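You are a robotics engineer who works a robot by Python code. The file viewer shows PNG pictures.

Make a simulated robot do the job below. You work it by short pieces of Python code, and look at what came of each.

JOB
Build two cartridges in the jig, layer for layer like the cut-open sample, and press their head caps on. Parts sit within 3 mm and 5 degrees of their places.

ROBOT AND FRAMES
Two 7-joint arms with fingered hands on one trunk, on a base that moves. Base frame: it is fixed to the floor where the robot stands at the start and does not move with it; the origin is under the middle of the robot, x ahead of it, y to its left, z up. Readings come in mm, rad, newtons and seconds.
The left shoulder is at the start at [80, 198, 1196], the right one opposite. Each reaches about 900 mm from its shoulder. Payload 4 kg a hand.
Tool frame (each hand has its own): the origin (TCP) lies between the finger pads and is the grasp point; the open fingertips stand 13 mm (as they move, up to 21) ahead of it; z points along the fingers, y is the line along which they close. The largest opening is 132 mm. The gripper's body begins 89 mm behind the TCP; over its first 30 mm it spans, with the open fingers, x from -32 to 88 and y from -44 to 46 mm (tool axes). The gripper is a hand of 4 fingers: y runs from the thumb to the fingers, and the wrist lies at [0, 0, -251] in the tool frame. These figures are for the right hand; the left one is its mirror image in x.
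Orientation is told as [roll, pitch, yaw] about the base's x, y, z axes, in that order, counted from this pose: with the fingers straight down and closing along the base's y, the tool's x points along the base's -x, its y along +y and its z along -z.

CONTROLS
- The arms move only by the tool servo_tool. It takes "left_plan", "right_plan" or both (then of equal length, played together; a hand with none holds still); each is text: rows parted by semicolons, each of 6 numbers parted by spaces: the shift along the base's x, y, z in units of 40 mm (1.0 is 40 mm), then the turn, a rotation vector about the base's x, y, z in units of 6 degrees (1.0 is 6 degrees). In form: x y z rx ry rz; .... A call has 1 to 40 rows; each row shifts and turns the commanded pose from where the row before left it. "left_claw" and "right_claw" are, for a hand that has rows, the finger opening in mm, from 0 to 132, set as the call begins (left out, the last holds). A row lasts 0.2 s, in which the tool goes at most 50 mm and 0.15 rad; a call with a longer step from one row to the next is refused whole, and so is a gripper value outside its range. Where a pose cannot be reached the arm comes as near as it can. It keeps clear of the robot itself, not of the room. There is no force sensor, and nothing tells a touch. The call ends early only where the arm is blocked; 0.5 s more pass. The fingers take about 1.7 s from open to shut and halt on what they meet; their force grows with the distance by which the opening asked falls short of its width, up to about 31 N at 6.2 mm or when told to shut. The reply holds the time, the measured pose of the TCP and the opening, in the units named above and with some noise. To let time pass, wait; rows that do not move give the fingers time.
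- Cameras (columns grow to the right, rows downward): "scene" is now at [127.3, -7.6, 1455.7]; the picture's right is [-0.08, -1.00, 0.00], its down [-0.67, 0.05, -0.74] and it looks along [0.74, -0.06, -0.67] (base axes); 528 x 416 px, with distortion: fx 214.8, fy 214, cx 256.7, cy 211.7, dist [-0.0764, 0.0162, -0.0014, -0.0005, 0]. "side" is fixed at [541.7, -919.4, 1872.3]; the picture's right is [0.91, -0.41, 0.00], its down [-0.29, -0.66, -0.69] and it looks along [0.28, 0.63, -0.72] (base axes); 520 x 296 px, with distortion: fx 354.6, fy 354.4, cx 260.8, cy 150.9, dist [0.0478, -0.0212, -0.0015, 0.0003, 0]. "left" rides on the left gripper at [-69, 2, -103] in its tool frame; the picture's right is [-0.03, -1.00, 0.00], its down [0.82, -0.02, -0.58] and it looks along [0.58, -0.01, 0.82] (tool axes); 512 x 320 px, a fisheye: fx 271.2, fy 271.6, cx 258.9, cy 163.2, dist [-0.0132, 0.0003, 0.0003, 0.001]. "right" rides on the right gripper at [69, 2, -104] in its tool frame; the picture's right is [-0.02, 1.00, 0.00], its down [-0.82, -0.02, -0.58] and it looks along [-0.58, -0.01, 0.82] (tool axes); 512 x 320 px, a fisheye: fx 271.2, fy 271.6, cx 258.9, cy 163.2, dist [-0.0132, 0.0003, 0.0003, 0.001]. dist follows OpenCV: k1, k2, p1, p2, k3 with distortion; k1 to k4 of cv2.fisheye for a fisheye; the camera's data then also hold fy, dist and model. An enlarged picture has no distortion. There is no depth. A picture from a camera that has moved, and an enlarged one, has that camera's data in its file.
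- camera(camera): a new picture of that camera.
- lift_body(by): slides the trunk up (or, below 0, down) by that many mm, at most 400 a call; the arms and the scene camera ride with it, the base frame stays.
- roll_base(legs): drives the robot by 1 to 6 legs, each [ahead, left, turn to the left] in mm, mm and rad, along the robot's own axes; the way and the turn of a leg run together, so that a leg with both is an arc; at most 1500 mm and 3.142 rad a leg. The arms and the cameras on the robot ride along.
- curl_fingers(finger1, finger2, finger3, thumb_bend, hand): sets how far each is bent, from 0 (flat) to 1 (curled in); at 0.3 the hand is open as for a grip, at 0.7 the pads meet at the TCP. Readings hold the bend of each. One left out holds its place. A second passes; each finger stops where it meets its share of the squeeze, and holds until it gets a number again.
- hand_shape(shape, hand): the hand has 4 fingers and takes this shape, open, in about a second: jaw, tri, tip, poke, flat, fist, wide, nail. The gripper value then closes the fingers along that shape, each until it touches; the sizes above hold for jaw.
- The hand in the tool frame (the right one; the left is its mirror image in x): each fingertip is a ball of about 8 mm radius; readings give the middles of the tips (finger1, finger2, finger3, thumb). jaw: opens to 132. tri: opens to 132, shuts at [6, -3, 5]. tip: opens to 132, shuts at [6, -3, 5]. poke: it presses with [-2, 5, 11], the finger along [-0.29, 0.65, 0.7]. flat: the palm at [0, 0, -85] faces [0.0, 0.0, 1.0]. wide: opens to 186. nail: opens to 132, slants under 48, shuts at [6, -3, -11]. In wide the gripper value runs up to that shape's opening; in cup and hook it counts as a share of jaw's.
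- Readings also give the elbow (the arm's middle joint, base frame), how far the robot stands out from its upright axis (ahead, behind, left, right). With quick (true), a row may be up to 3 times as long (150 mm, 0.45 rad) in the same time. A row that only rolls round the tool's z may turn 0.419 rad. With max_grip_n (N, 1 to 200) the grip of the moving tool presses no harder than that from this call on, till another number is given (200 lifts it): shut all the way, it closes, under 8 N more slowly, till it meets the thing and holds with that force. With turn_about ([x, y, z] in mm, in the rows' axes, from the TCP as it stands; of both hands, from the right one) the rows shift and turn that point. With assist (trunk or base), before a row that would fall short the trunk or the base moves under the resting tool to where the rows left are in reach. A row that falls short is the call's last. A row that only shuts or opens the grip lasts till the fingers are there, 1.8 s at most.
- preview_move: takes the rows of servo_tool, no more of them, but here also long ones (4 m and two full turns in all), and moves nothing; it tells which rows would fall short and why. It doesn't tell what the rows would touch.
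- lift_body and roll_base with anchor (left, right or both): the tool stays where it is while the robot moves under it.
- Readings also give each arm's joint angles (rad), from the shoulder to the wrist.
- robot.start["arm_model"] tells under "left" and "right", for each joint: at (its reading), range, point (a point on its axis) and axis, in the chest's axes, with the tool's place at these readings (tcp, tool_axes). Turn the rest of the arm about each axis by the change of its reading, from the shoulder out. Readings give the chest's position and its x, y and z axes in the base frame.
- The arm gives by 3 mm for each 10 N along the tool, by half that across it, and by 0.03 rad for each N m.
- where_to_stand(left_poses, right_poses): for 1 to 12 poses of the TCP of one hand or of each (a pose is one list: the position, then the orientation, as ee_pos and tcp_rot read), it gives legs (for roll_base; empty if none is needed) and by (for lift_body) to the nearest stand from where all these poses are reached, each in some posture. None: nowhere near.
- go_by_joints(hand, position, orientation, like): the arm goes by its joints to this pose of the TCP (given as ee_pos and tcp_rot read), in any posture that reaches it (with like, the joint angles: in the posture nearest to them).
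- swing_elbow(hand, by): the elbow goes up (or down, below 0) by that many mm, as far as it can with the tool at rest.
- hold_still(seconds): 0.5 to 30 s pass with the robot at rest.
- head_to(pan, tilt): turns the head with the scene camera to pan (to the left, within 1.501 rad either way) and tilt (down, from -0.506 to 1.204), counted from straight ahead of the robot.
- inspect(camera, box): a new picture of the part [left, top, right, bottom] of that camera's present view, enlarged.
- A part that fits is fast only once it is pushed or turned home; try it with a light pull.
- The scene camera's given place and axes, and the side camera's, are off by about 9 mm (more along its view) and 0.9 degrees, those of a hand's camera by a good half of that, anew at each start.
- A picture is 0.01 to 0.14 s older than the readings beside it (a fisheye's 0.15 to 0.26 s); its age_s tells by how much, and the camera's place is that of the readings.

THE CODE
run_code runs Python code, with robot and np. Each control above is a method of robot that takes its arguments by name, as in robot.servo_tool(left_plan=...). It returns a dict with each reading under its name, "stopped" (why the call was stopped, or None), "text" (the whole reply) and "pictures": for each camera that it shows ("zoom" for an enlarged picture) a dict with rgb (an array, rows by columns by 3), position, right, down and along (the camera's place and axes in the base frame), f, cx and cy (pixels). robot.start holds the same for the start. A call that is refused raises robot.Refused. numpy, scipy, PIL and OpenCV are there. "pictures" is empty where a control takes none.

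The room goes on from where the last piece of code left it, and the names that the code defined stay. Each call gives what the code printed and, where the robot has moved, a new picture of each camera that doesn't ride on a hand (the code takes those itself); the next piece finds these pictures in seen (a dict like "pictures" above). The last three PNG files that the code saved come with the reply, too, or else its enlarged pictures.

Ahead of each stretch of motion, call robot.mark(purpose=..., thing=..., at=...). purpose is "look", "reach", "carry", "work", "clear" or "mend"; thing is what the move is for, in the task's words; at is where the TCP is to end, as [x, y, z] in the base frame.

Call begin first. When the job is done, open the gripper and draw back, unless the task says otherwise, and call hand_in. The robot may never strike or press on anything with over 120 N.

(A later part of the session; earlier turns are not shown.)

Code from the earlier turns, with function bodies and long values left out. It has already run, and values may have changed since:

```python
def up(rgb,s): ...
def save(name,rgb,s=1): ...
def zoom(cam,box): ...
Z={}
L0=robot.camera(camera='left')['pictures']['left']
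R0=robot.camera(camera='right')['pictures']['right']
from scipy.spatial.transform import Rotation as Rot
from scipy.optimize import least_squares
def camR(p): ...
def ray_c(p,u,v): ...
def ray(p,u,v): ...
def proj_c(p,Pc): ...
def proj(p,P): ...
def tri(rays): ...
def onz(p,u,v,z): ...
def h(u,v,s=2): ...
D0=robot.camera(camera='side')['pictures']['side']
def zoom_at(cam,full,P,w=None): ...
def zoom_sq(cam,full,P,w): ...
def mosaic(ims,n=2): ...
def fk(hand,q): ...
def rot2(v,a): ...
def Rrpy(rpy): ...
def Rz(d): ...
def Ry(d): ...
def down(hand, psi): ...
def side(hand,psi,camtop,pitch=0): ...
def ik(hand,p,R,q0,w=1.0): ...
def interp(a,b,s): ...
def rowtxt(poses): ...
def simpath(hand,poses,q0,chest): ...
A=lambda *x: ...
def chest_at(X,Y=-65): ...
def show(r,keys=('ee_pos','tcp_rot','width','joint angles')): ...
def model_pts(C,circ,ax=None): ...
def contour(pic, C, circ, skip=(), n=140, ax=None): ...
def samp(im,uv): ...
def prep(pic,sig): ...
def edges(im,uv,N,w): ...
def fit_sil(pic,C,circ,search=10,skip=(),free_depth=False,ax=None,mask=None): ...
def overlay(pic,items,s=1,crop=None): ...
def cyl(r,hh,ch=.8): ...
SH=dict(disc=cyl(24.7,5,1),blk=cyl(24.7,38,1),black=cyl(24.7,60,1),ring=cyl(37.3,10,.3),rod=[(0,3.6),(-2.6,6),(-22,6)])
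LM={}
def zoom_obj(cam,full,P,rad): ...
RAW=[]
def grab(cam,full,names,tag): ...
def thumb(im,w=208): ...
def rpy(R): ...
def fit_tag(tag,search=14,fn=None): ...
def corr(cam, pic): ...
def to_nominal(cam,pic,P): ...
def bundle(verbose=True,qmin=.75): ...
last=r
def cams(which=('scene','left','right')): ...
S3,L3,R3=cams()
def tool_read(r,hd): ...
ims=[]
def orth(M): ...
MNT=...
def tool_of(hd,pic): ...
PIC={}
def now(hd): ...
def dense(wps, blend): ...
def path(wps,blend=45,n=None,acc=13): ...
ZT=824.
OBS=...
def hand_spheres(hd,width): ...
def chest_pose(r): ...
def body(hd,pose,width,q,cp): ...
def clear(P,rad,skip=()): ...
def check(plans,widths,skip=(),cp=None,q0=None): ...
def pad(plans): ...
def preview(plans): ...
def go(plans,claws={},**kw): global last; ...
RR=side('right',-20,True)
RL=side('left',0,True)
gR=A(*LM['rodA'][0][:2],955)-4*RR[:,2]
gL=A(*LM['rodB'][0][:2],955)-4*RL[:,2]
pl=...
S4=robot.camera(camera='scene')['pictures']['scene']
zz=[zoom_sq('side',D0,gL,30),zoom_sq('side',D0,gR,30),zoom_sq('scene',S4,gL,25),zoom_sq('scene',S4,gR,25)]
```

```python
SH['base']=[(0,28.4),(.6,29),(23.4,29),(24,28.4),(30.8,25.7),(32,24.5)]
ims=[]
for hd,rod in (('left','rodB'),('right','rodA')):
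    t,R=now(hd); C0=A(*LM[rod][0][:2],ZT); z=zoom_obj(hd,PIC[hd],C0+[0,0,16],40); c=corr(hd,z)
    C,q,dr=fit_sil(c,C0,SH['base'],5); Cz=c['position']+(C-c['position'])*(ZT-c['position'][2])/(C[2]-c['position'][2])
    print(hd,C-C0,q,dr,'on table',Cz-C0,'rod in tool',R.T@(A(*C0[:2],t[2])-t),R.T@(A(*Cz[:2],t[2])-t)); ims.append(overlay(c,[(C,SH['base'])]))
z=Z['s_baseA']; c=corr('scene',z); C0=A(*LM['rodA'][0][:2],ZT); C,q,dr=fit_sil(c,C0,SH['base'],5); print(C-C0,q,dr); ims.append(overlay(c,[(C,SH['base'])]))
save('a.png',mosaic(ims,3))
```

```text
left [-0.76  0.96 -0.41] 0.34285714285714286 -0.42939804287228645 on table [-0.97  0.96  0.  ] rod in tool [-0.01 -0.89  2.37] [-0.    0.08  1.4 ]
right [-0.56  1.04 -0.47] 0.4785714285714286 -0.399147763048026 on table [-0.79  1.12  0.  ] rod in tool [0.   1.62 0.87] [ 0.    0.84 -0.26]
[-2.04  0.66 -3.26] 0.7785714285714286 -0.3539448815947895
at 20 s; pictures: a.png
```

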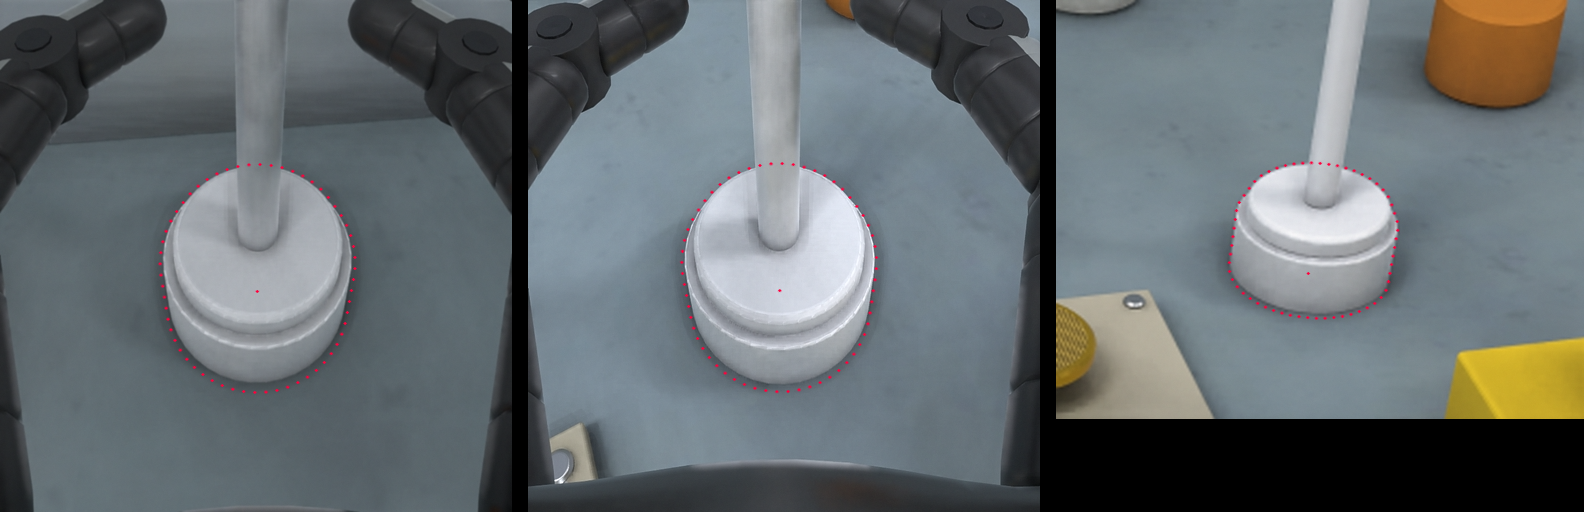

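```python
def fit_dims(views,fn,x0,sig,ws=(1.5,1,.6,.4),skip=()):
    # views: (pic,key); fn(x,key)->(C,circ[,ax])
    x=np.array(x0,float); ims=[prep(p,.8) for p,k in views]
    for w in ws:
        data=[]
        for (p,k),im in zip(views,ims):
            m=fn(x,k); ax=m[2] if len(m)>2 else None
            ppm=p['f']/np.linalg.norm(m[0]-p['position']); i,j,t,N,uv=contour(p,m[0],m[1],skip,ax=ax); E,ok=edges(im,uv,N,max(2.5,w*ppm)); data.append((p,k,i,j,t,N,E,ok,ppm))
        def f(y):
            r=[]
            for p,k,i,j,t,N,E,ok,ppm in data:
                u=proj(p,model_pts(*fn(y,k))); u=u[i]*(1-t[:,None])+u[j]*t[:,None]; r.append(((u-E)*N).sum(1)[ok]/ppm)
            return np.concatenate(r+[(y-x0)/sig*.1])
        s=least_squares(f,x,loss='cauchy',f_scale=.12); x=s.x
    return x,float(np.median(abs(s.fun[:-len(x)])))
vw=[(corr('left',zoom_obj('left',PIC['left'],A(*LM['rodB'][0][:2],ZT+16),40)),'rodB'),(corr('right',zoom_obj('right',PIC['right'],A(*LM['rodA'][0][:2],ZT+16),40)),'rodA'),(corr('scene',Z['s_baseA']),'rodA'),(corr('scene',Z['r_sample'] if 0 else Z['s_sample']),'rodA'),(corr('right',Z['r_sample']),'rodA'),(corr('side',Z['d_right']),'rodA'),(corr('side',Z['d_right']),'rodB')]
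def bfn(x,k):
    z0,r1,cb,h1,r2,h2=x[:6]; d=x[6:8] if k=='rodA' else x[8:10]
    return A(*(LM[k][0][:2]+d),z0),[(0,r1-cb),(cb,r1),(h1-.7,r1),(h1,r1-.7),(h2-1.2,r2),(h2,r2-1.2)]
x,e=fit_dims(vw,bfn,[825,28.5,1.5,24,25.3,32,0,0,0,0],np.array([2,1,1,2,.5,2,1,1,1,1.]),ws=(2.5,1.5,1,.6,.4)); print(x,e)
save('a.png',mosaic([overlay(p,[bfn(x,k)]) for p,k in vw[:5]],3))
```

```text
[822.25  28.35   2.73  24.66  25.51  30.69   0.33   0.5    0.79   1.06] 0.3615834180957462
at 20 s; pictures: a.png
```

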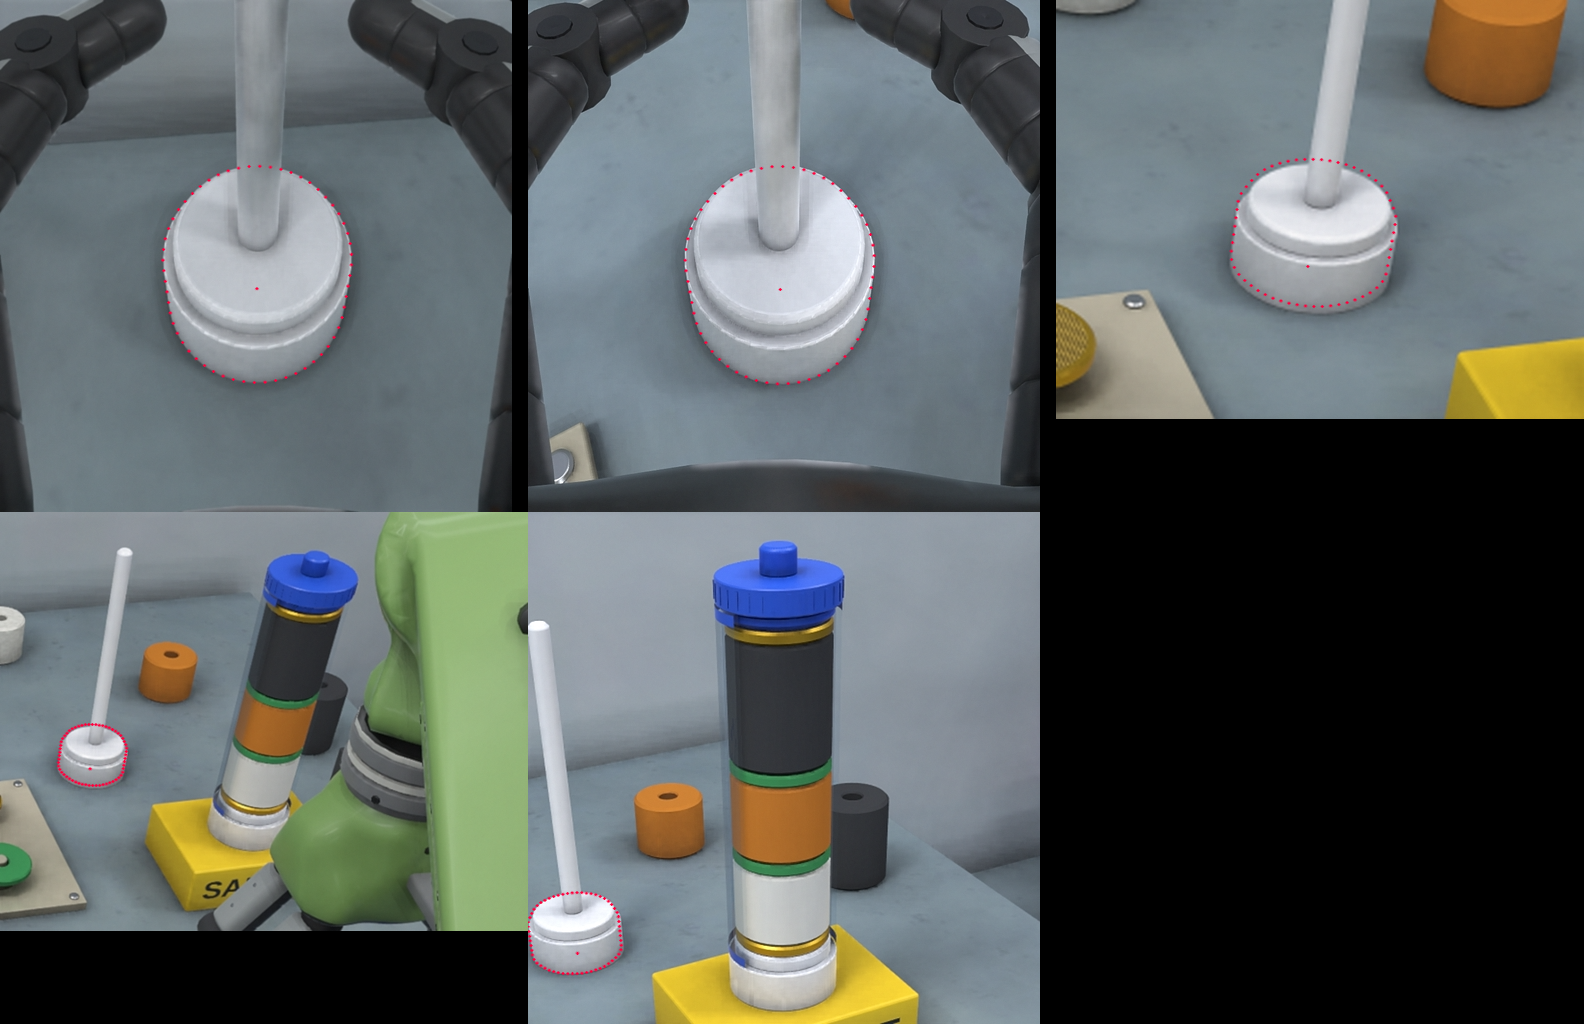

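```python
for zk,names in (('s_jig',['ringL','ringR','g1','n2','g3','n4']),('s_g3',['g3','n3']),('s_w1',['w1']),('s_rodA',['rodA']),('s_sample',['o1','rodA'])):
    for n in names: RAW.append(dict(cam='scene',tag='s0',name=n,pic=Z[zk]))
fit_tag('s0',6)
grab('right',PIC['right'],['o1'],'r4'); grab('left',PIC['left'],['w2'],'l4'); fit_tag('r4',6); fit_tag('l4',6)
bundle()
```

```text
s0 ringL [-0.6   0.26 -0.58] 0.97 -0.02
s0 ringR [-0.58  0.53 -0.67] 0.99 0.01
s0 g1 [-0.51 -0.02 -0.61] 0.96 -0.08
s0 n2 [-0.66  0.31 -0.81] 0.99 -0.05
s0 g3 [-0.53  0.46 -0.72] 1.0 -0.03
s0 n4 [-0.46  0.53 -0.74] 0.97 -0.05
s0 g3 [-0.79  0.11 -0.98] 0.97 0.06
s0 n3 [-0.69  0.03 -0.94] 0.99 0.08
s0 w1 [-0.64  0.14 -1.04] 0.99 -0.1
s0 rodA [-0.52  0.1  -1.18] 1.0 -0.04
s0 o1 [-0.52  0.2  -1.01] 1.0 -0.19
s0 rodA [-0.36  0.19 -0.9 ] 1.0 -0.16
r4 o1 [0.89 0.95 0.4 ] 0.75 -0.24
l4 w2 [ 2.19  2.32 -1.79] 0.86 -0.08
scene rot deg [-0.07 -0.04  0.11] mm [2.64 1.09 3.47] sd [0.68 0.71 1.73]
side rot deg [-0.01 -0.11  0.2 ] mm [2.37 4.52 5.76] sd [1.63 1.17 1.45]
left rot deg [-0.33 -0.09  0.81] mm [ 0.12 -1.33  2.34] sd [0.56 0.62 1.66]
right rot deg [-0.2   0.37  0.06] mm [-1.43  1.32  2.95] sd [0.33 0.41 1.67]
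g1 [854.9   85.62 844.67] [1.2  0.45 1.17]
g2 [948.67   1.74 844.66] [1.19 0.41 1.17]
g3 [ 873.68 -100.37  844.68] [1.16 0.36 1.16]
g4 [ 967.5  -184.22  844.7 ] [1.17 0.35 1.17]
kL [1049.55  382.19  851.27] [1.32 0.67 1.23]
kR [1067.13 -507.05  851.21] [1.22 0.45 1.22]
n1 [939.45  94.43 844.68] [1.21 0.45 1.17]
n2 [864.34  -6.79 844.71] [1.17 0.4  1.17]
n3 [957.02 -91.22 844.72] [1.17 0.37 1.17]
n4 [ 883.06 -192.64  844.7 ] [1.16 0.35 1.16]
o1 [1164.01 -404.68  841.86] [1.22 0.42 1.2 ]
o2 [1195.53  117.68  841.87] [1.28 0.47 1.21]
pink [767.64 376.91 841.84] [1.25 0.64 1.2 ]
ringL [723.74  -8.16 838.07] [1.17 0.41 1.16]
ringR [ 735.96 -127.43  838.08] [1.16 0.36 1.15]
rodA [1036.93 -303.27 1027.57] [1.19 0.36 1.18]
rodB [1239.17  -15.13 1027.6 ] [1.26 0.44 1.19]
w1 [1080.91 -165.85  841.95] [1.2  0.37 1.2 ]
w2 [1249.69 -255.67  841.85] [1.24 0.41 1.21]
rms 0.157 worst [('s1', 'n2', np.float64(0.53)), ('s2', 'rodB', np.float64(0.37)), ('d', 'n2', np.float64(0.35)), ('l2', 'g1', np.float64(0.32))]
{'l2': ([-0.2, -0.6, 0.2], [-0.06, 0.2, 0.45]), 'l3': ([0.2, -0.4, 0.1], [-0.33, -0.18, 0.03]), 'l4': ([-0.1, 1.1, -0.2], [0.42, -0.03, -0.51]), 'r1': ([0.1, 0.1, -0.4], [0.03, -0.05, -0.27]), 'r2': ([-0.9, -0.7, -0.2], [0.02, 0.09, -0.16]), 'r3': ([1.2, 0.2, 0.6], [-0.37, -0.23, 0.72]), 'r4': ([-0.3, 0.5, 0.1], [0.27, 0.19, -0.04]), 's0': ([0.3, 0.1, -0.2], [0.09, -0.06, -0.09]), 's1': ([-0.0, 0.1, 0.3], [0.01, -0.04, 0.08]), 's2': ([0.0, 0.1, 0.1], [0.06, 0.01, 0.03]), 's3': ([-0.3, -0.3, -0.1], [-0.15, 0.1, -0.01])}
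at 20 s; pictures: 200_zoom.png, 201_zoom.png
```

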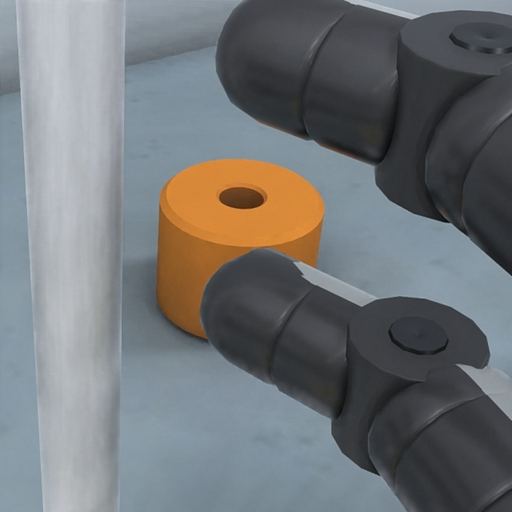

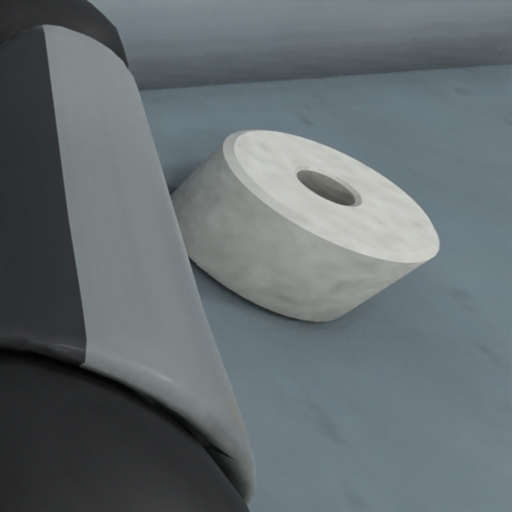

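```python
VS=[.001,.5]
tR,Rr=now('right'); tL,Rl=now('left')
def lin(a,b,n): return [interp(a,b,s) for s in np.linspace(0,1,n+1)]
pR=lin((tR,Rr),(tR+Rr@A(0,1.0,-3.8),RR),1); pL=lin((tL,Rl),(tL+Rl@A(0,-.3,-2.5),RL),1)
pl={'right':pR+[pR[-1]]*4,'left':pL+[pL[-1]]*4}
robot.mark(purpose='reach',thing='cartridge bases with rods',at=pR[-1][0].tolist())
go(pl,dict(left=0,right=0),max_grip_n=20)
print(last['right_fingertips'],last['left_fingertips'])
save('a.png',mosaic([PIC['left']['rgb'],PIC['right']['rgb']]),1)
S4=robot.camera(camera='scene')['pictures']['scene']
zz=[zoom_sq('scene',S4,gL,22),zoom_sq('scene',S4,gR,22)]
save('b.png',mosaic([z['rgb'] for z in zz]))
```

```text
t 21.9 stopped None chest z 1420.0
  right [1029.79 -301.32  954.64] err [-1.61 -0.18 -0.12] rot err mrad [0.77 6.5  6.12] w 13.5 q [-0.265, -0.503, 0.262, 1.436, 0.874, 0.803, 0.394]
  left [1233.83  -16.37  953.29] err [ 1.23 -1.16 -0.22] rot err mrad [-0.71 -1.81  1.74] w 4.1 q [-0.375, 0.195, 0.216, 0.712, 0.578, 0.681, 0.73]
[[16.8, 14.1, 5.8], [-17.9, 14.1, 5.4], [-16.9, -14.7, 5.2], [17.9, -12.8, 5.0]] [[-17.6, 14.2, 6.1], [19.0, 14.3, 6.2], [17.8, -11.4, 5.3], [-17.6, -10.4, 5.6]]
at 22 s; pictures: scene, side, a.png, b.png
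```

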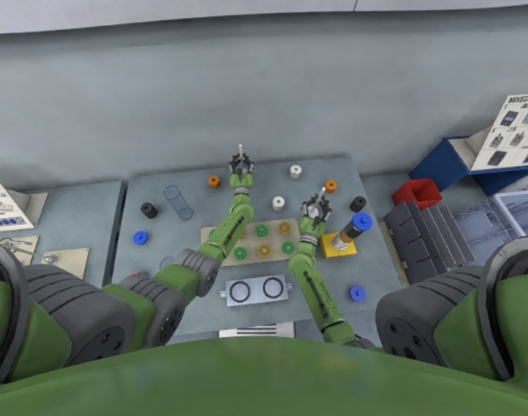

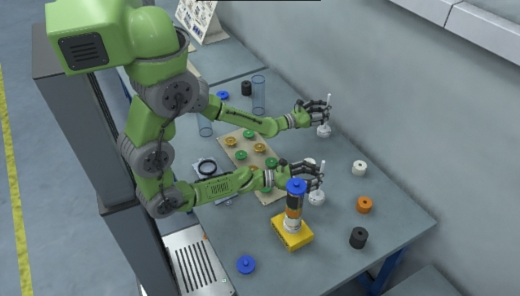

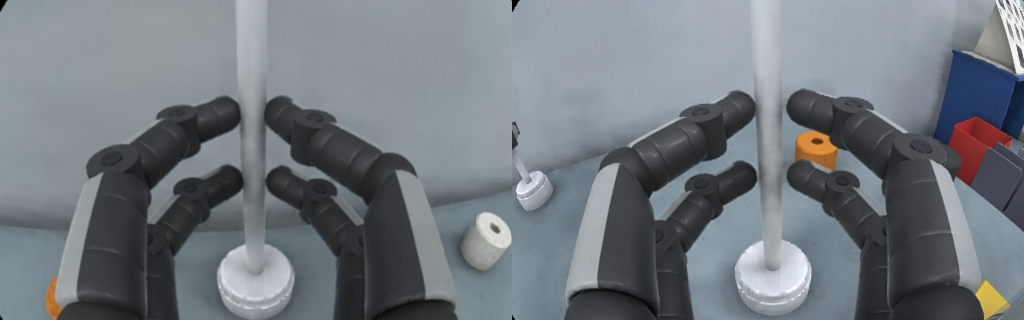

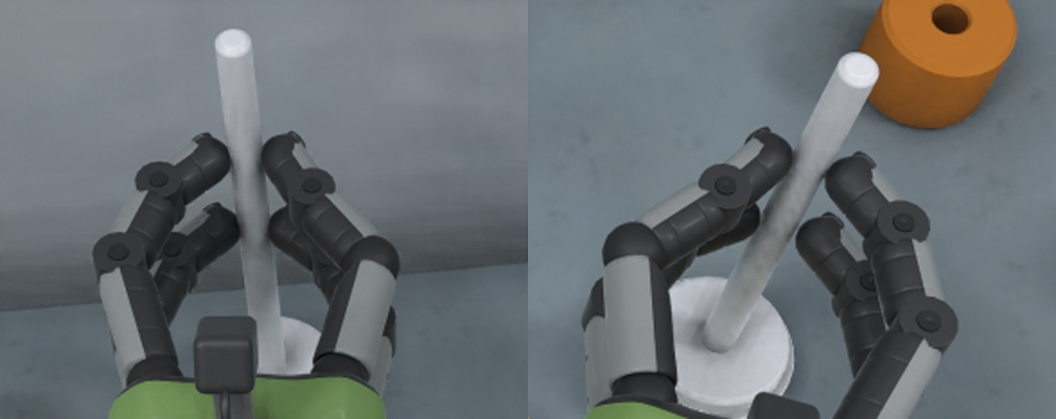

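```python
last=robot.hold_still(seconds=0.5); show(last); print(last['right_fingertips'],last['left_fingertips'],last['right_bend'],last['left_bend'])
print(now('right')[0],now('left')[0])
save('a.png',mosaic([zoom('left',[190,80,320,210])['rgb'],zoom('right',[190,80,320,210])['rgb']]))
```

```text
t 22.5 stopped None base [537.4, -65.7, -0.01] chest [538.5, -65.4, 1420.0]
left [1235.5, -15.4, 952.3] [2.951, -1.567, -2.948] 4.8 [-0.375, 0.195, 0.216, 0.712, 0.578, 0.681, 0.731]
right [1031.2, -302.8, 955.1] [0.417, 1.564, -3.069] 7.9 [-0.265, -0.503, 0.262, 1.436, 0.874, 0.803, 0.393]
[[18.2, 10.4, 4.6], [-17.5, 10.7, 4.8], [-17.0, -10.0, 5.7], [17.9, -9.7, 5.3]] [[-18.7, 12.7, 5.1], [17.8, 11.8, 5.5], [18.4, -9.6, 5.0], [-17.4, -8.5, 4.9]] [0.68, 0.69, 0.69, 0.68] [0.68, 0.68, 0.7, 0.69]
[1029.78 -301.33  954.63] [1233.94  -16.38  953.21]
at 22 s; pictures: scene, side, a.png
```

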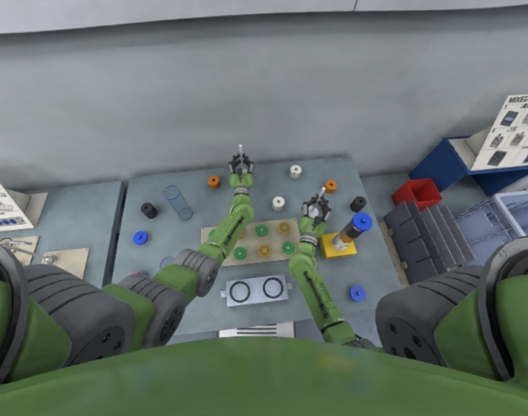

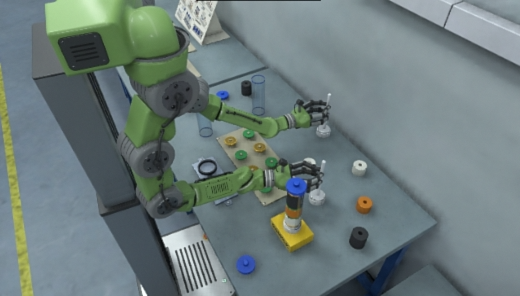

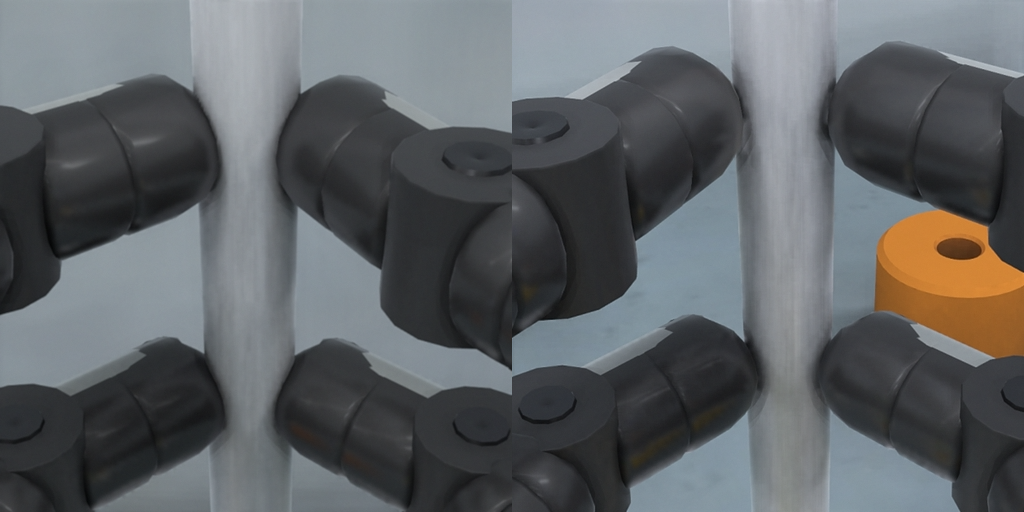

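```python
SH['base']=[(0,26.2),(2.2,28.4),(23.3,28.4),(24,27.7),(28.8,25.5),(30,24.3)]
ZT=822.9
ims=[]
S4=robot.camera(camera='scene')['pictures']['scene']
for hd,rod in (('left','rodB'),('right','rodA')):
    t,R=now(hd); C0=A(*LM[rod][0][:2],ZT); z=zoom_obj(hd,PIC[hd],C0+[0,0,16],40); c=corr(hd,z)
    C,q,dr=fit_sil(c,C0,SH['base'],5); Cz=c['position']+(C-c['position'])*(ZT-c['position'][2])/(C[2]-c['position'][2])
    print(hd,'base moved',Cz-C0,q,dr,'in tool',R.T@(Cz-t)); ims.append(overlay(c,[(C,SH['base'])]))
    rays=[]
    for cam,full in (('scene',S4),('side',D0)):
        c=corr(cam,zoom_obj(cam,full,LM[rod][0],25)); C,q,dr=fit_sil(c,LM[rod][0],SH['rod'],8,(2,)); rays.append((c['position'],(C-c['position'])/np.linalg.norm(C-c['position']))); print(cam,q,dr)
    P,e=tri(rays); print(' tip moved',P-LM[rod][0],e,'in tool',R.T@(P-t))
ims+=[zoom_sq('scene',S4,A(1238,-15,965),14)['rgb'],zoom_sq('scene',S4,A(1036,-303,965),14)['rgb']]
save('a.png',mosaic(ims,2))
```

```text
left base moved [-0.34  0.7   0.  ] 0.9285714285714286 0.15404759456084813 in tool [130.32   2.03   4.62]
scene 1.0 -0.08291862617492386
side 1.0 -0.045743176550084995
 tip moved [0.1  2.13 1.08] [0.16979870980664497, 0.1697987098065174] in tool [-75.46   3.31   5.49]
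right base moved [-0.67  0.24  0.  ] 0.9357142857142857 0.18758118560281276 in tool [-131.68   -0.8     7.52]
scene 1.0 -0.011082269554482807
side 1.0 0.003794265906475768
 tip moved [ 0.59 -1.71  0.94] [0.1854694837276302, 0.1854694837273144] in tool [73.93  0.97  8.04]
at 22 s; pictures: a.png
```

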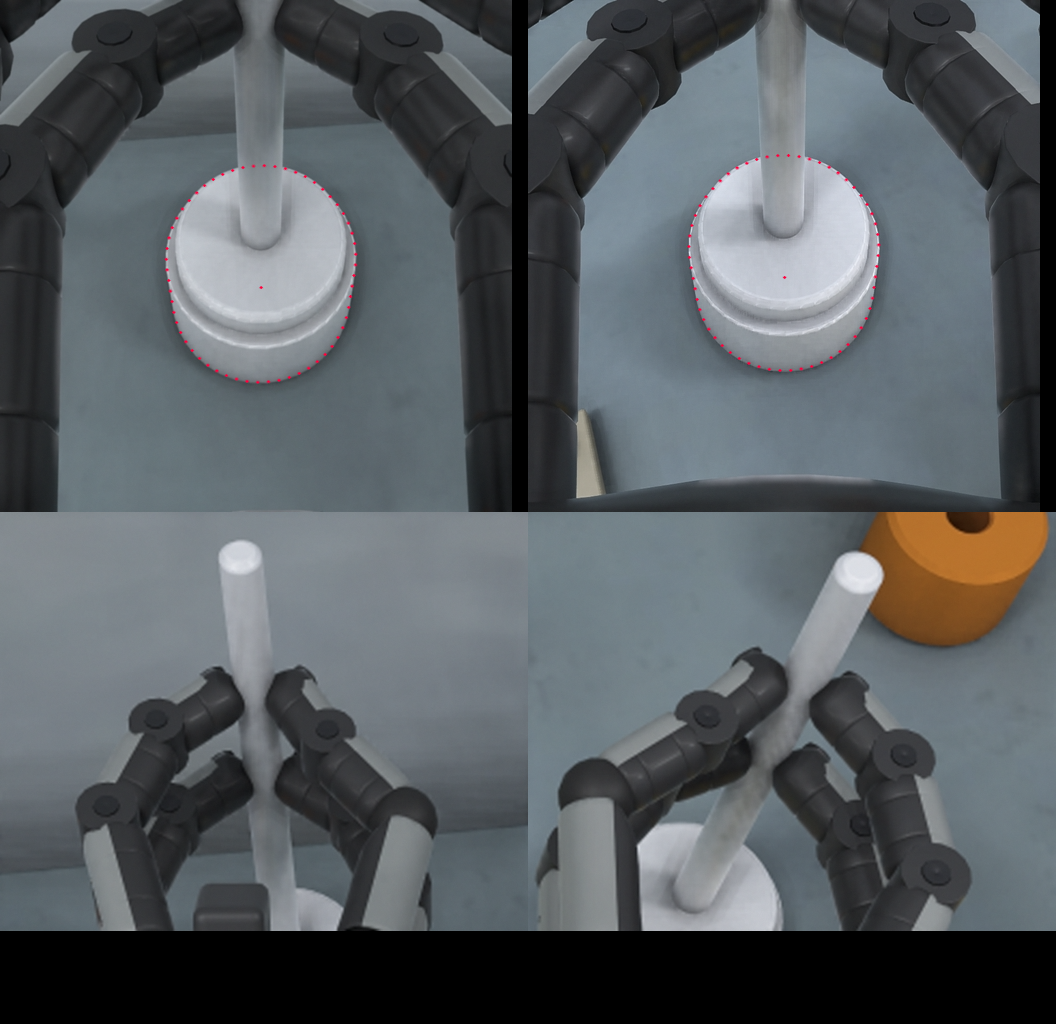

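```python
a=now('right'); b=now('left')
pl={'right':path([a,(a[0]+[0,0,52],RR,14)]),'left':path([b,(b[0]+[0,0,52],RL,14)])}
robot.mark(purpose='carry',thing='cartridge bases with rods',at=pl['right'][-1][0].tolist())
go(pl)
def held_base(hd,guess):
    t,R=now(hd); C0=t+R@guess; c=corr(hd,zoom_obj(hd,PIC[hd],C0+[0,0,16],40))
    C,q,dr=fit_sil(c,C0,SH['base'],6); zc=C0[2]; Cz=c['position']+(C-c['position'])*(zc-c['position'][2])/(C[2]-c['position'][2])
    print(hd,'base at',Cz,'q %.2f dr %.2f'%(q,dr),'in tool',R.T@(Cz-t)); return Cz,R.T@(Cz-t),overlay(c,[(C,SH['base'])])
HB={'left':A(130.3,2,4.6),'right':A(-131.7,-.8,7.5)}; ims=[]
for hd in HB: _,_,im=held_base(hd,HB[hd]); ims.append(im)
save('a.png',mosaic(ims))
```

```text
t 24.0 stopped None chest z 1420.0
  right [1030.31 -301.11 1005.3 ] err [ 0.53  0.23 -1.33] rot err mrad [ 1.51 -5.6  -3.43] w 0.0 q [-0.274, -0.614, 0.374, 1.574, 1.042, 0.761, 0.211]
  left [1232.79  -14.52 1005.48] err [-1.16  1.86  0.26] rot err mrad [ 1.56 -2.71  1.64] w 4.8 q [-0.377, -0.003, 0.461, 0.85, 0.862, 0.543, 0.483]
left base at [1236.89  -12.92  875.19] q 0.94 dr 0.23 in tool [130.3    1.4    3.75]
right base at [1036.27 -306.35  873.64] q 0.21 dr -0.20 in tool [-131.68    3.3     6.78]
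at 24 s; pictures: scene, side, a.png
```

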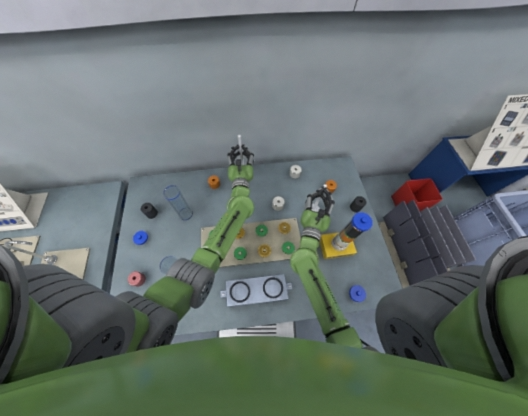

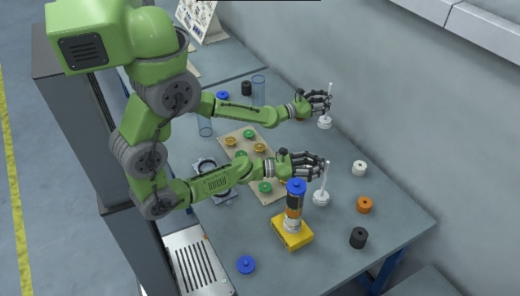

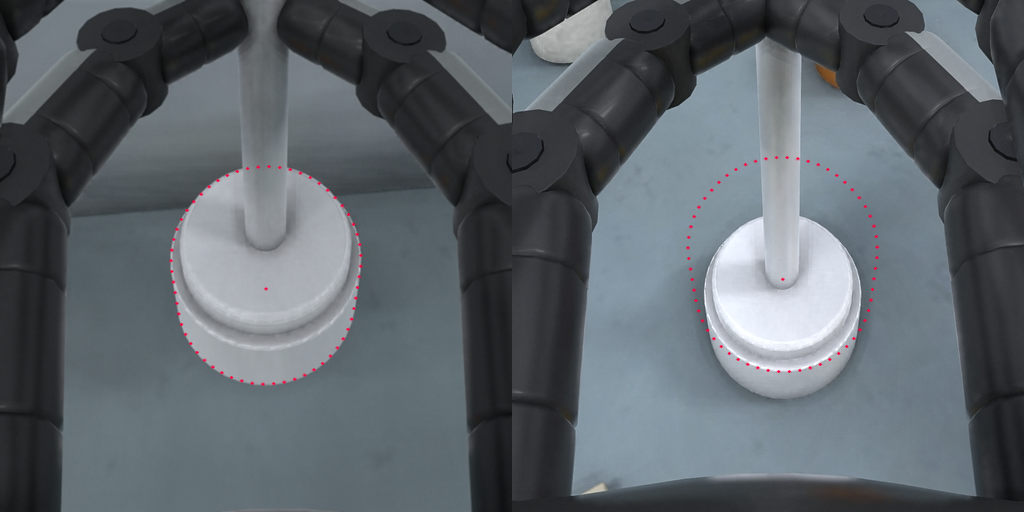

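```python
S5=seen['scene']; t,R=now('right')
C0=A(1047,-307,ZT); c=corr('right',zoom_obj('right',PIC['right'],C0+[0,0,16],45)); C,q,dr=fit_sil(c,C0,SH['base'],14); Cz=c['position']+(C-c['position'])*(ZT-c['position'][2])/(C[2]-c['position'][2])
print(Cz,q,dr,R.T@(Cz-t)); ims=[overlay(c,[(C,SH['base'])])]
rays=[]
for cam,full in (('scene',S5),('side',D0),('right',PIC['right'])):
    T0=A(*Cz[:2],1028); c=corr(cam,zoom_obj(cam,full,T0,25)); C,q,dr=fit_sil(c,T0,SH['rod'],6,(2,)); rays.append((c['position'],(C-c['position'])/np.linalg.norm(C-c['position']))); print(cam,q,dr); ims.append(overlay(c,[(C,SH['rod'],(2,))]))
P,e=tri(rays); print(P,e,R.T@(P-t)); print(last['right_fingertips'],last['left_fingertips'])
save('a.png',mosaic(ims)); baseA=Cz
```

```text
[1048.33 -310.74  822.9 ] 0.9428571428571428 0.0206284604326173 [-182.48    3.43   19.38]
scene 0.7575757575757576 0.07262621711594087
side 0.9607843137254902 -0.20289591961463407
right 0.3063063063063063 0.06165685671114542
[1048.78 -312.33 1026.95] [0.5174996476803738, 0.9952522900384354, 1.3480823324017785] [21.57  4.08 21.31]
[[19.1, 5.4, 5.2], [-17.5, 5.2, 4.9], [-18.0, -5.2, 3.8], [17.6, -5.2, 4.5]] [[-18.7, 12.7, 5.1], [17.8, 11.8, 5.5], [18.4, -9.6, 5.0], [-17.4, -8.5, 4.9]]
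at 24 s; pictures: a.png
```

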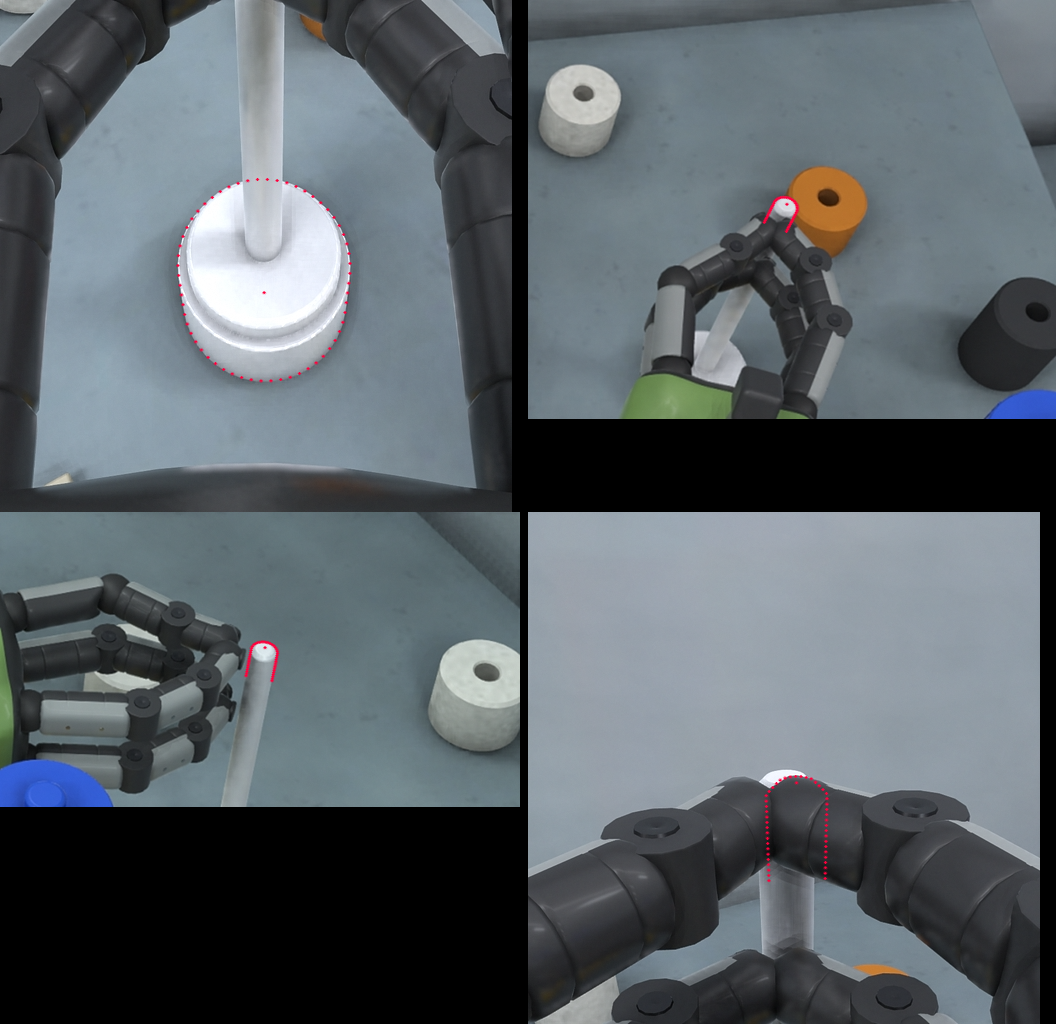

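```python
a=now('right'); gR=A(1048.4,-311.0,955)-3.8*RR[:,2]
pl={'right':path([a,(A(*a[0][:2],965),RR,16),(gR,RR,8)],blend=15)}
robot.mark(purpose='mend',thing='cartridge base with rod (right)',at=gR.tolist())
go(pl,dict(right=32))
def on_table(hd,C0,shape,zc,rad=42,up_=16,search=6):
    t,R=now(hd); c=corr(hd,zoom_obj(hd,PIC[hd],C0+[0,0,up_],rad)); C,q,dr=fit_sil(c,C0,shape,search)
    Cz=c['position']+(C-c['position'])*(zc-c['position'][2])/(C[2]-c['position'][2])
    print(hd,'at',Cz,'q %.2f dr %.2f'%(q,dr),'in tool',R.T@(Cz-t)); return Cz,R.T@(Cz-t),overlay(c,[(C,shape)])
Cz,inT,im=on_table('right',baseA,SH['base'],ZT); _,_,im2=held_base('left',HB['left']); print(last['right_fingertips'],last['left_fingertips'])
save('a.png',mosaic([im,im2]))
```

```text
t 25.7 stopped None chest z 1420.0
  right [1044.71 -310.56  955.37] err [-0.12 -0.86  0.37] rot err mrad [-4.95  5.04 -2.52] w 31.3 q [-0.209, -0.466, 0.262, 1.408, 0.845, 0.756, 0.429]
right at [1047.55 -310.86  822.9 ] q 0.93 dr 0.08 in tool [-132.46   -1.55    3.17]
left base at [1237.02  -12.47  875.47] q 0.93 dr 0.24 in tool [130.3    1.29   3.74]
[[18.0, 22.2, 5.1], [-17.9, 23.9, 4.5], [-18.7, -22.6, 4.8], [18.4, -24.6, 5.1]] [[-18.7, 12.7, 5.1], [17.8, 11.8, 5.5], [18.4, -9.6, 5.0], [-17.4, -8.5, 4.9]]
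at 26 s; pictures: scene, side, a.png
```

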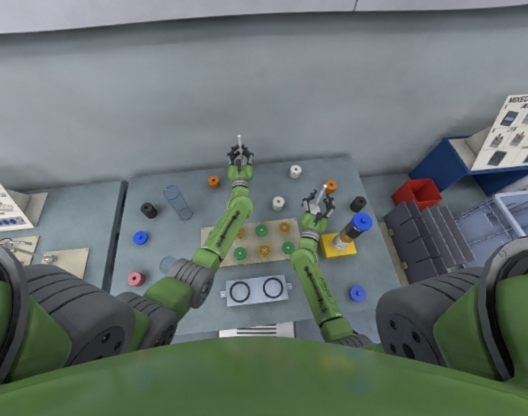

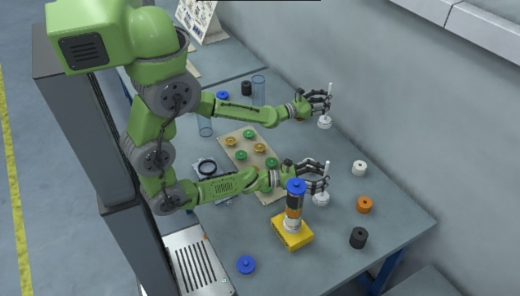

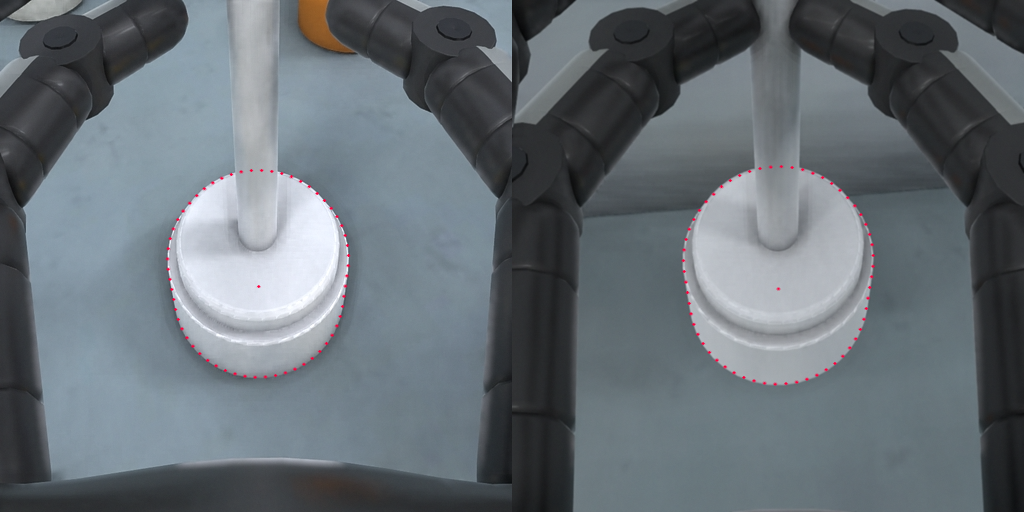

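```python
def grip(hd,w,n=None,rows=1):
    global last
    kw={hd+'_plan':'; '.join(['0 0 0 0 0 0']*rows),hd+'_claw':w}
    if n: kw['max_grip_n']=n
    t0=last['t']; last=robot.servo_tool(**kw); print('grip',hd,'dt %.1f'%(last['t']-t0),'w',last[hd+'_width'],last[hd+'_fingertips'],last['stopped'])
grip('right',0,12)
Cz,inT,im=on_table('right',baseA,SH['base'],ZT)
save('a.png',mosaic([im,zoom('right',[190,80,320,210])['rgb']]))
```

```text
grip right dt 1.5 w 5.7 [[18.0, 12.6, 5.5], [-18.1, 12.5, 5.1], [-18.5, -9.8, 5.3], [17.5, -8.7, 5.3]] None
right at [1048.84 -312.46  822.9 ] q 0.93 dr 0.06 in tool [-132.72   -0.38    4.95]
at 27 s; pictures: scene, side, a.png
```

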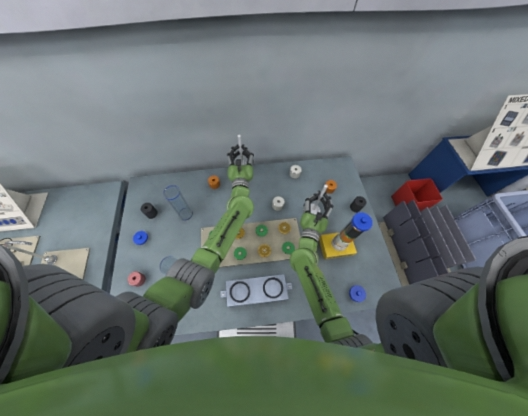

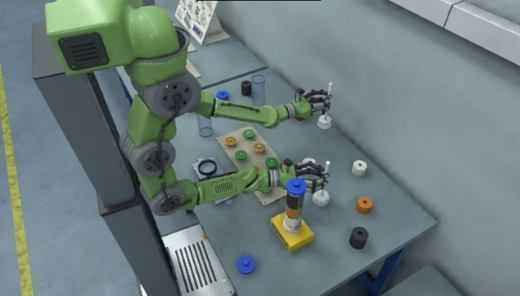

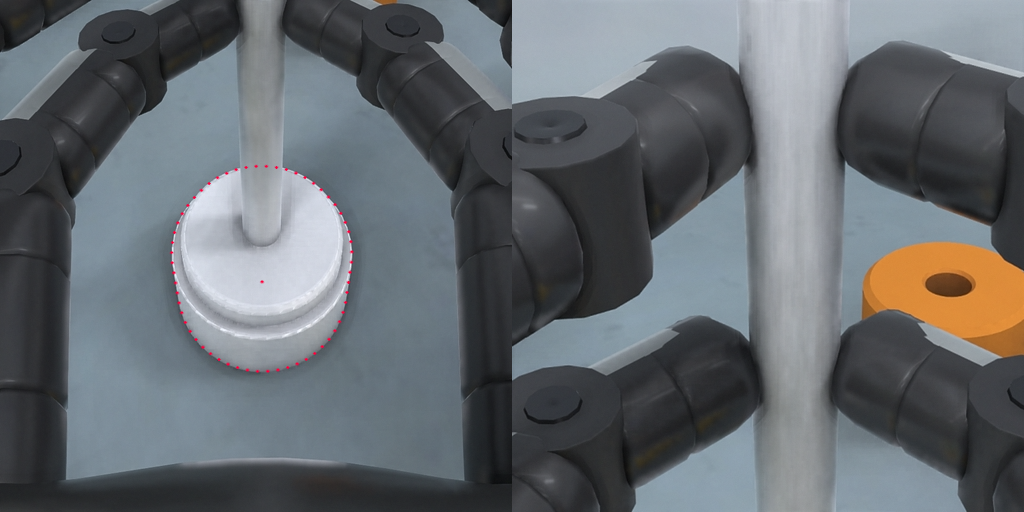

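```python
a=now('right'); HB['right']=inT.copy()
pl={'right':path([a,(a[0]+[0,0,52],RR,14)])}
robot.mark(purpose='carry',thing='cartridge base with rod (right)',at=pl['right'][-1][0].tolist())
go(pl); ims=[]
for hd in HB: _,_,im=held_base(hd,HB[hd]); ims.append(im)
print(last['right_fingertips']); save('a.png',mosaic(ims))
```

```text
t 28.6 stopped None chest z 1420.0
  right [1045.33 -310.62 1010.49] err [ 0.55 -0.15  2.85] rot err mrad [-5.76 -1.97  4.59] w 5.6 q [-0.202, -0.593, 0.389, 1.559, 1.044, 0.667, 0.239]
left base at [1236.96  -12.56  875.6 ] q 0.94 dr 0.23 in tool [130.3    1.2    3.72]
right base at [1048.51 -310.67  877.79] q 0.89 dr 0.33 in tool [-132.7    -1.65    2.51]
[[18.0, 12.6, 5.5], [-18.1, 12.5, 5.1], [-18.5, -9.8, 5.3], [17.5, -8.7, 5.3]]
at 29 s; pictures: scene, side, a.png
```

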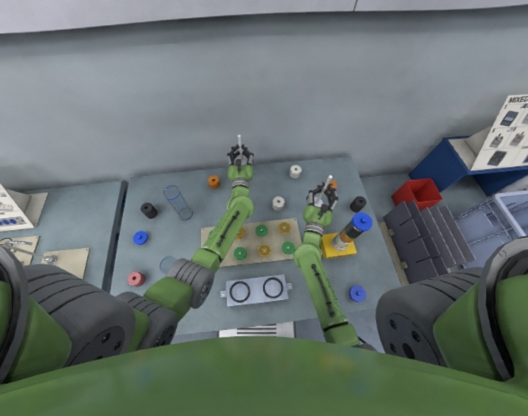

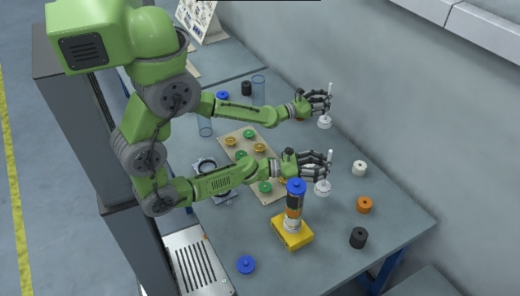

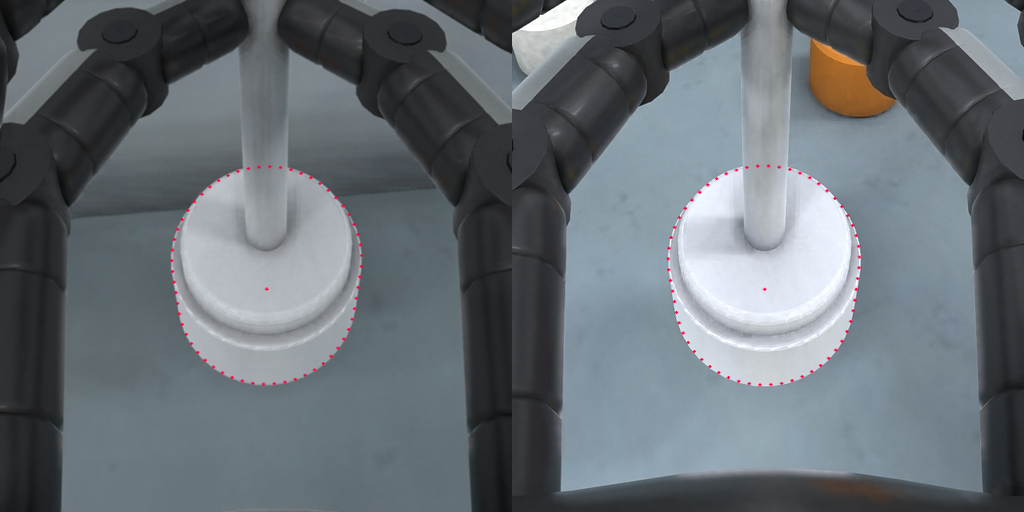

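```python
for k in ('rodA','rodB'): OBS.pop(k,None)
RR2=side('right',12,True); RL2=side('left',-15,True)
dX=244
hR=A(*LM['ringR'][0][:2],1008)+[dX,0,0]-3*RR2[:,2]; hL=A(*LM['ringL'][0][:2],1006)+[dX,0,0]-3.7*RL2[:,2]
pl={'right':path([now('right'),(hR,RR2,28)],acc=8),'left':path([now('left'),(hL,RL2,28)],acc=8)}
n=max(len(p) for p in pl.values())-1
pl={'right':path([now('right'),(hR,RR2,28)],acc=8,n=n),'left':path([now('left'),(hL,RL2,28)],acc=8,n=n)}
check(pl,{}); ok=preview(pl)
```

```text
left 13 rows; ik err 0.0 clear (56, 'wall', 'row', 0) q [-0.61 -0.86  0.51  1.58  0.71  0.56  0.64]
right 13 rows; ik err 0.0 clear (42, 'sample', 24, 'row', 0) q [-0.63 -0.71  0.32  1.69  0.87  0.56  0.47]
arm to arm 49 row 13
every row is in reach
at 29 s; pictures: scene, side
```

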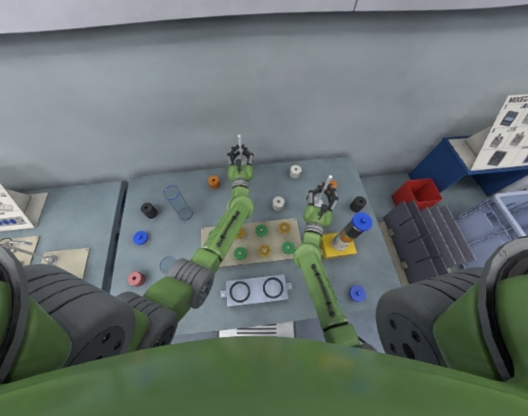

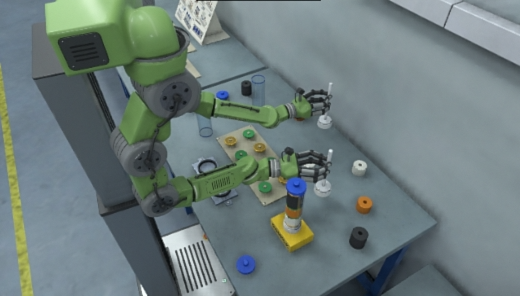

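```python
robot.mark(purpose='carry',thing='cartridge bases to the jig',at=(hR-[dX,0,0]).tolist())
go(pl); 
ok=last['stopped'] is None and last['left_width']>2 and last['right_width']>2
for hd in HB: _,it,im=held_base(hd,HB[hd]); ok&=abs(it[2]-3.3)<2.5
if ok:
    last=robot.roll_base(legs=[[-dX,0,0.004]]); show(last)
ims=[]
for hd in HB: _,_,im=held_base(hd,HB[hd]); ims.append(PIC[hd]['rgb'])
save('a.png',mosaic(ims),2)
```

```text
t 32.4 stopped None chest z 1420.3
  right [ 976.57 -126.91 1005.49] err [-0.46  1.13 -2.51] rot err mrad [ 8.02  1.02 -3.55] w 4.9 q [-0.637, -0.71, 0.325, 1.676, 0.864, 0.581, 0.475]
  left [ 966.69   -8.55 1005.33] err [ 2.52 -1.34 -0.67] rot err mrad [ 2.84  5.   -1.43] w 4.9 q [-0.606, -0.853, 0.524, 1.569, 0.717, 0.552, 0.632]
left base at [969.22  -8.15 875.01] q 0.91 dr 0.27 in tool [130.31   0.86   3.07]
right base at [ 978.05 -123.64  872.78] q 0.83 dr 0.40 in tool [-132.73   -1.83    2.03]
t 34.4 stopped None base [299.3, -62.3, -0.01] chest [300.0, -62.8, 1421.1]
left [729.0, -4.4, 1002.9] [0.042, -1.559, -0.302] 4.6 [-0.606, -0.855, 0.524, 1.571, 0.717, 0.552, 0.632]
right [738.9, -124.1, 1004.2] [-1.142, 1.565, 2.208] 4.9 [-0.639, -0.71, 0.325, 1.676, 0.866, 0.581, 0.473]
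left base at [731.25  -5.67 874.53] q 0.89 dr 0.23 in tool [130.31  -0.07   3.69]
right base at [ 739.19 -119.44  871.04] q 0.85 dr 0.38 in tool [-132.74   -1.87    2.15]
at 34 s; pictures: scene, side
```

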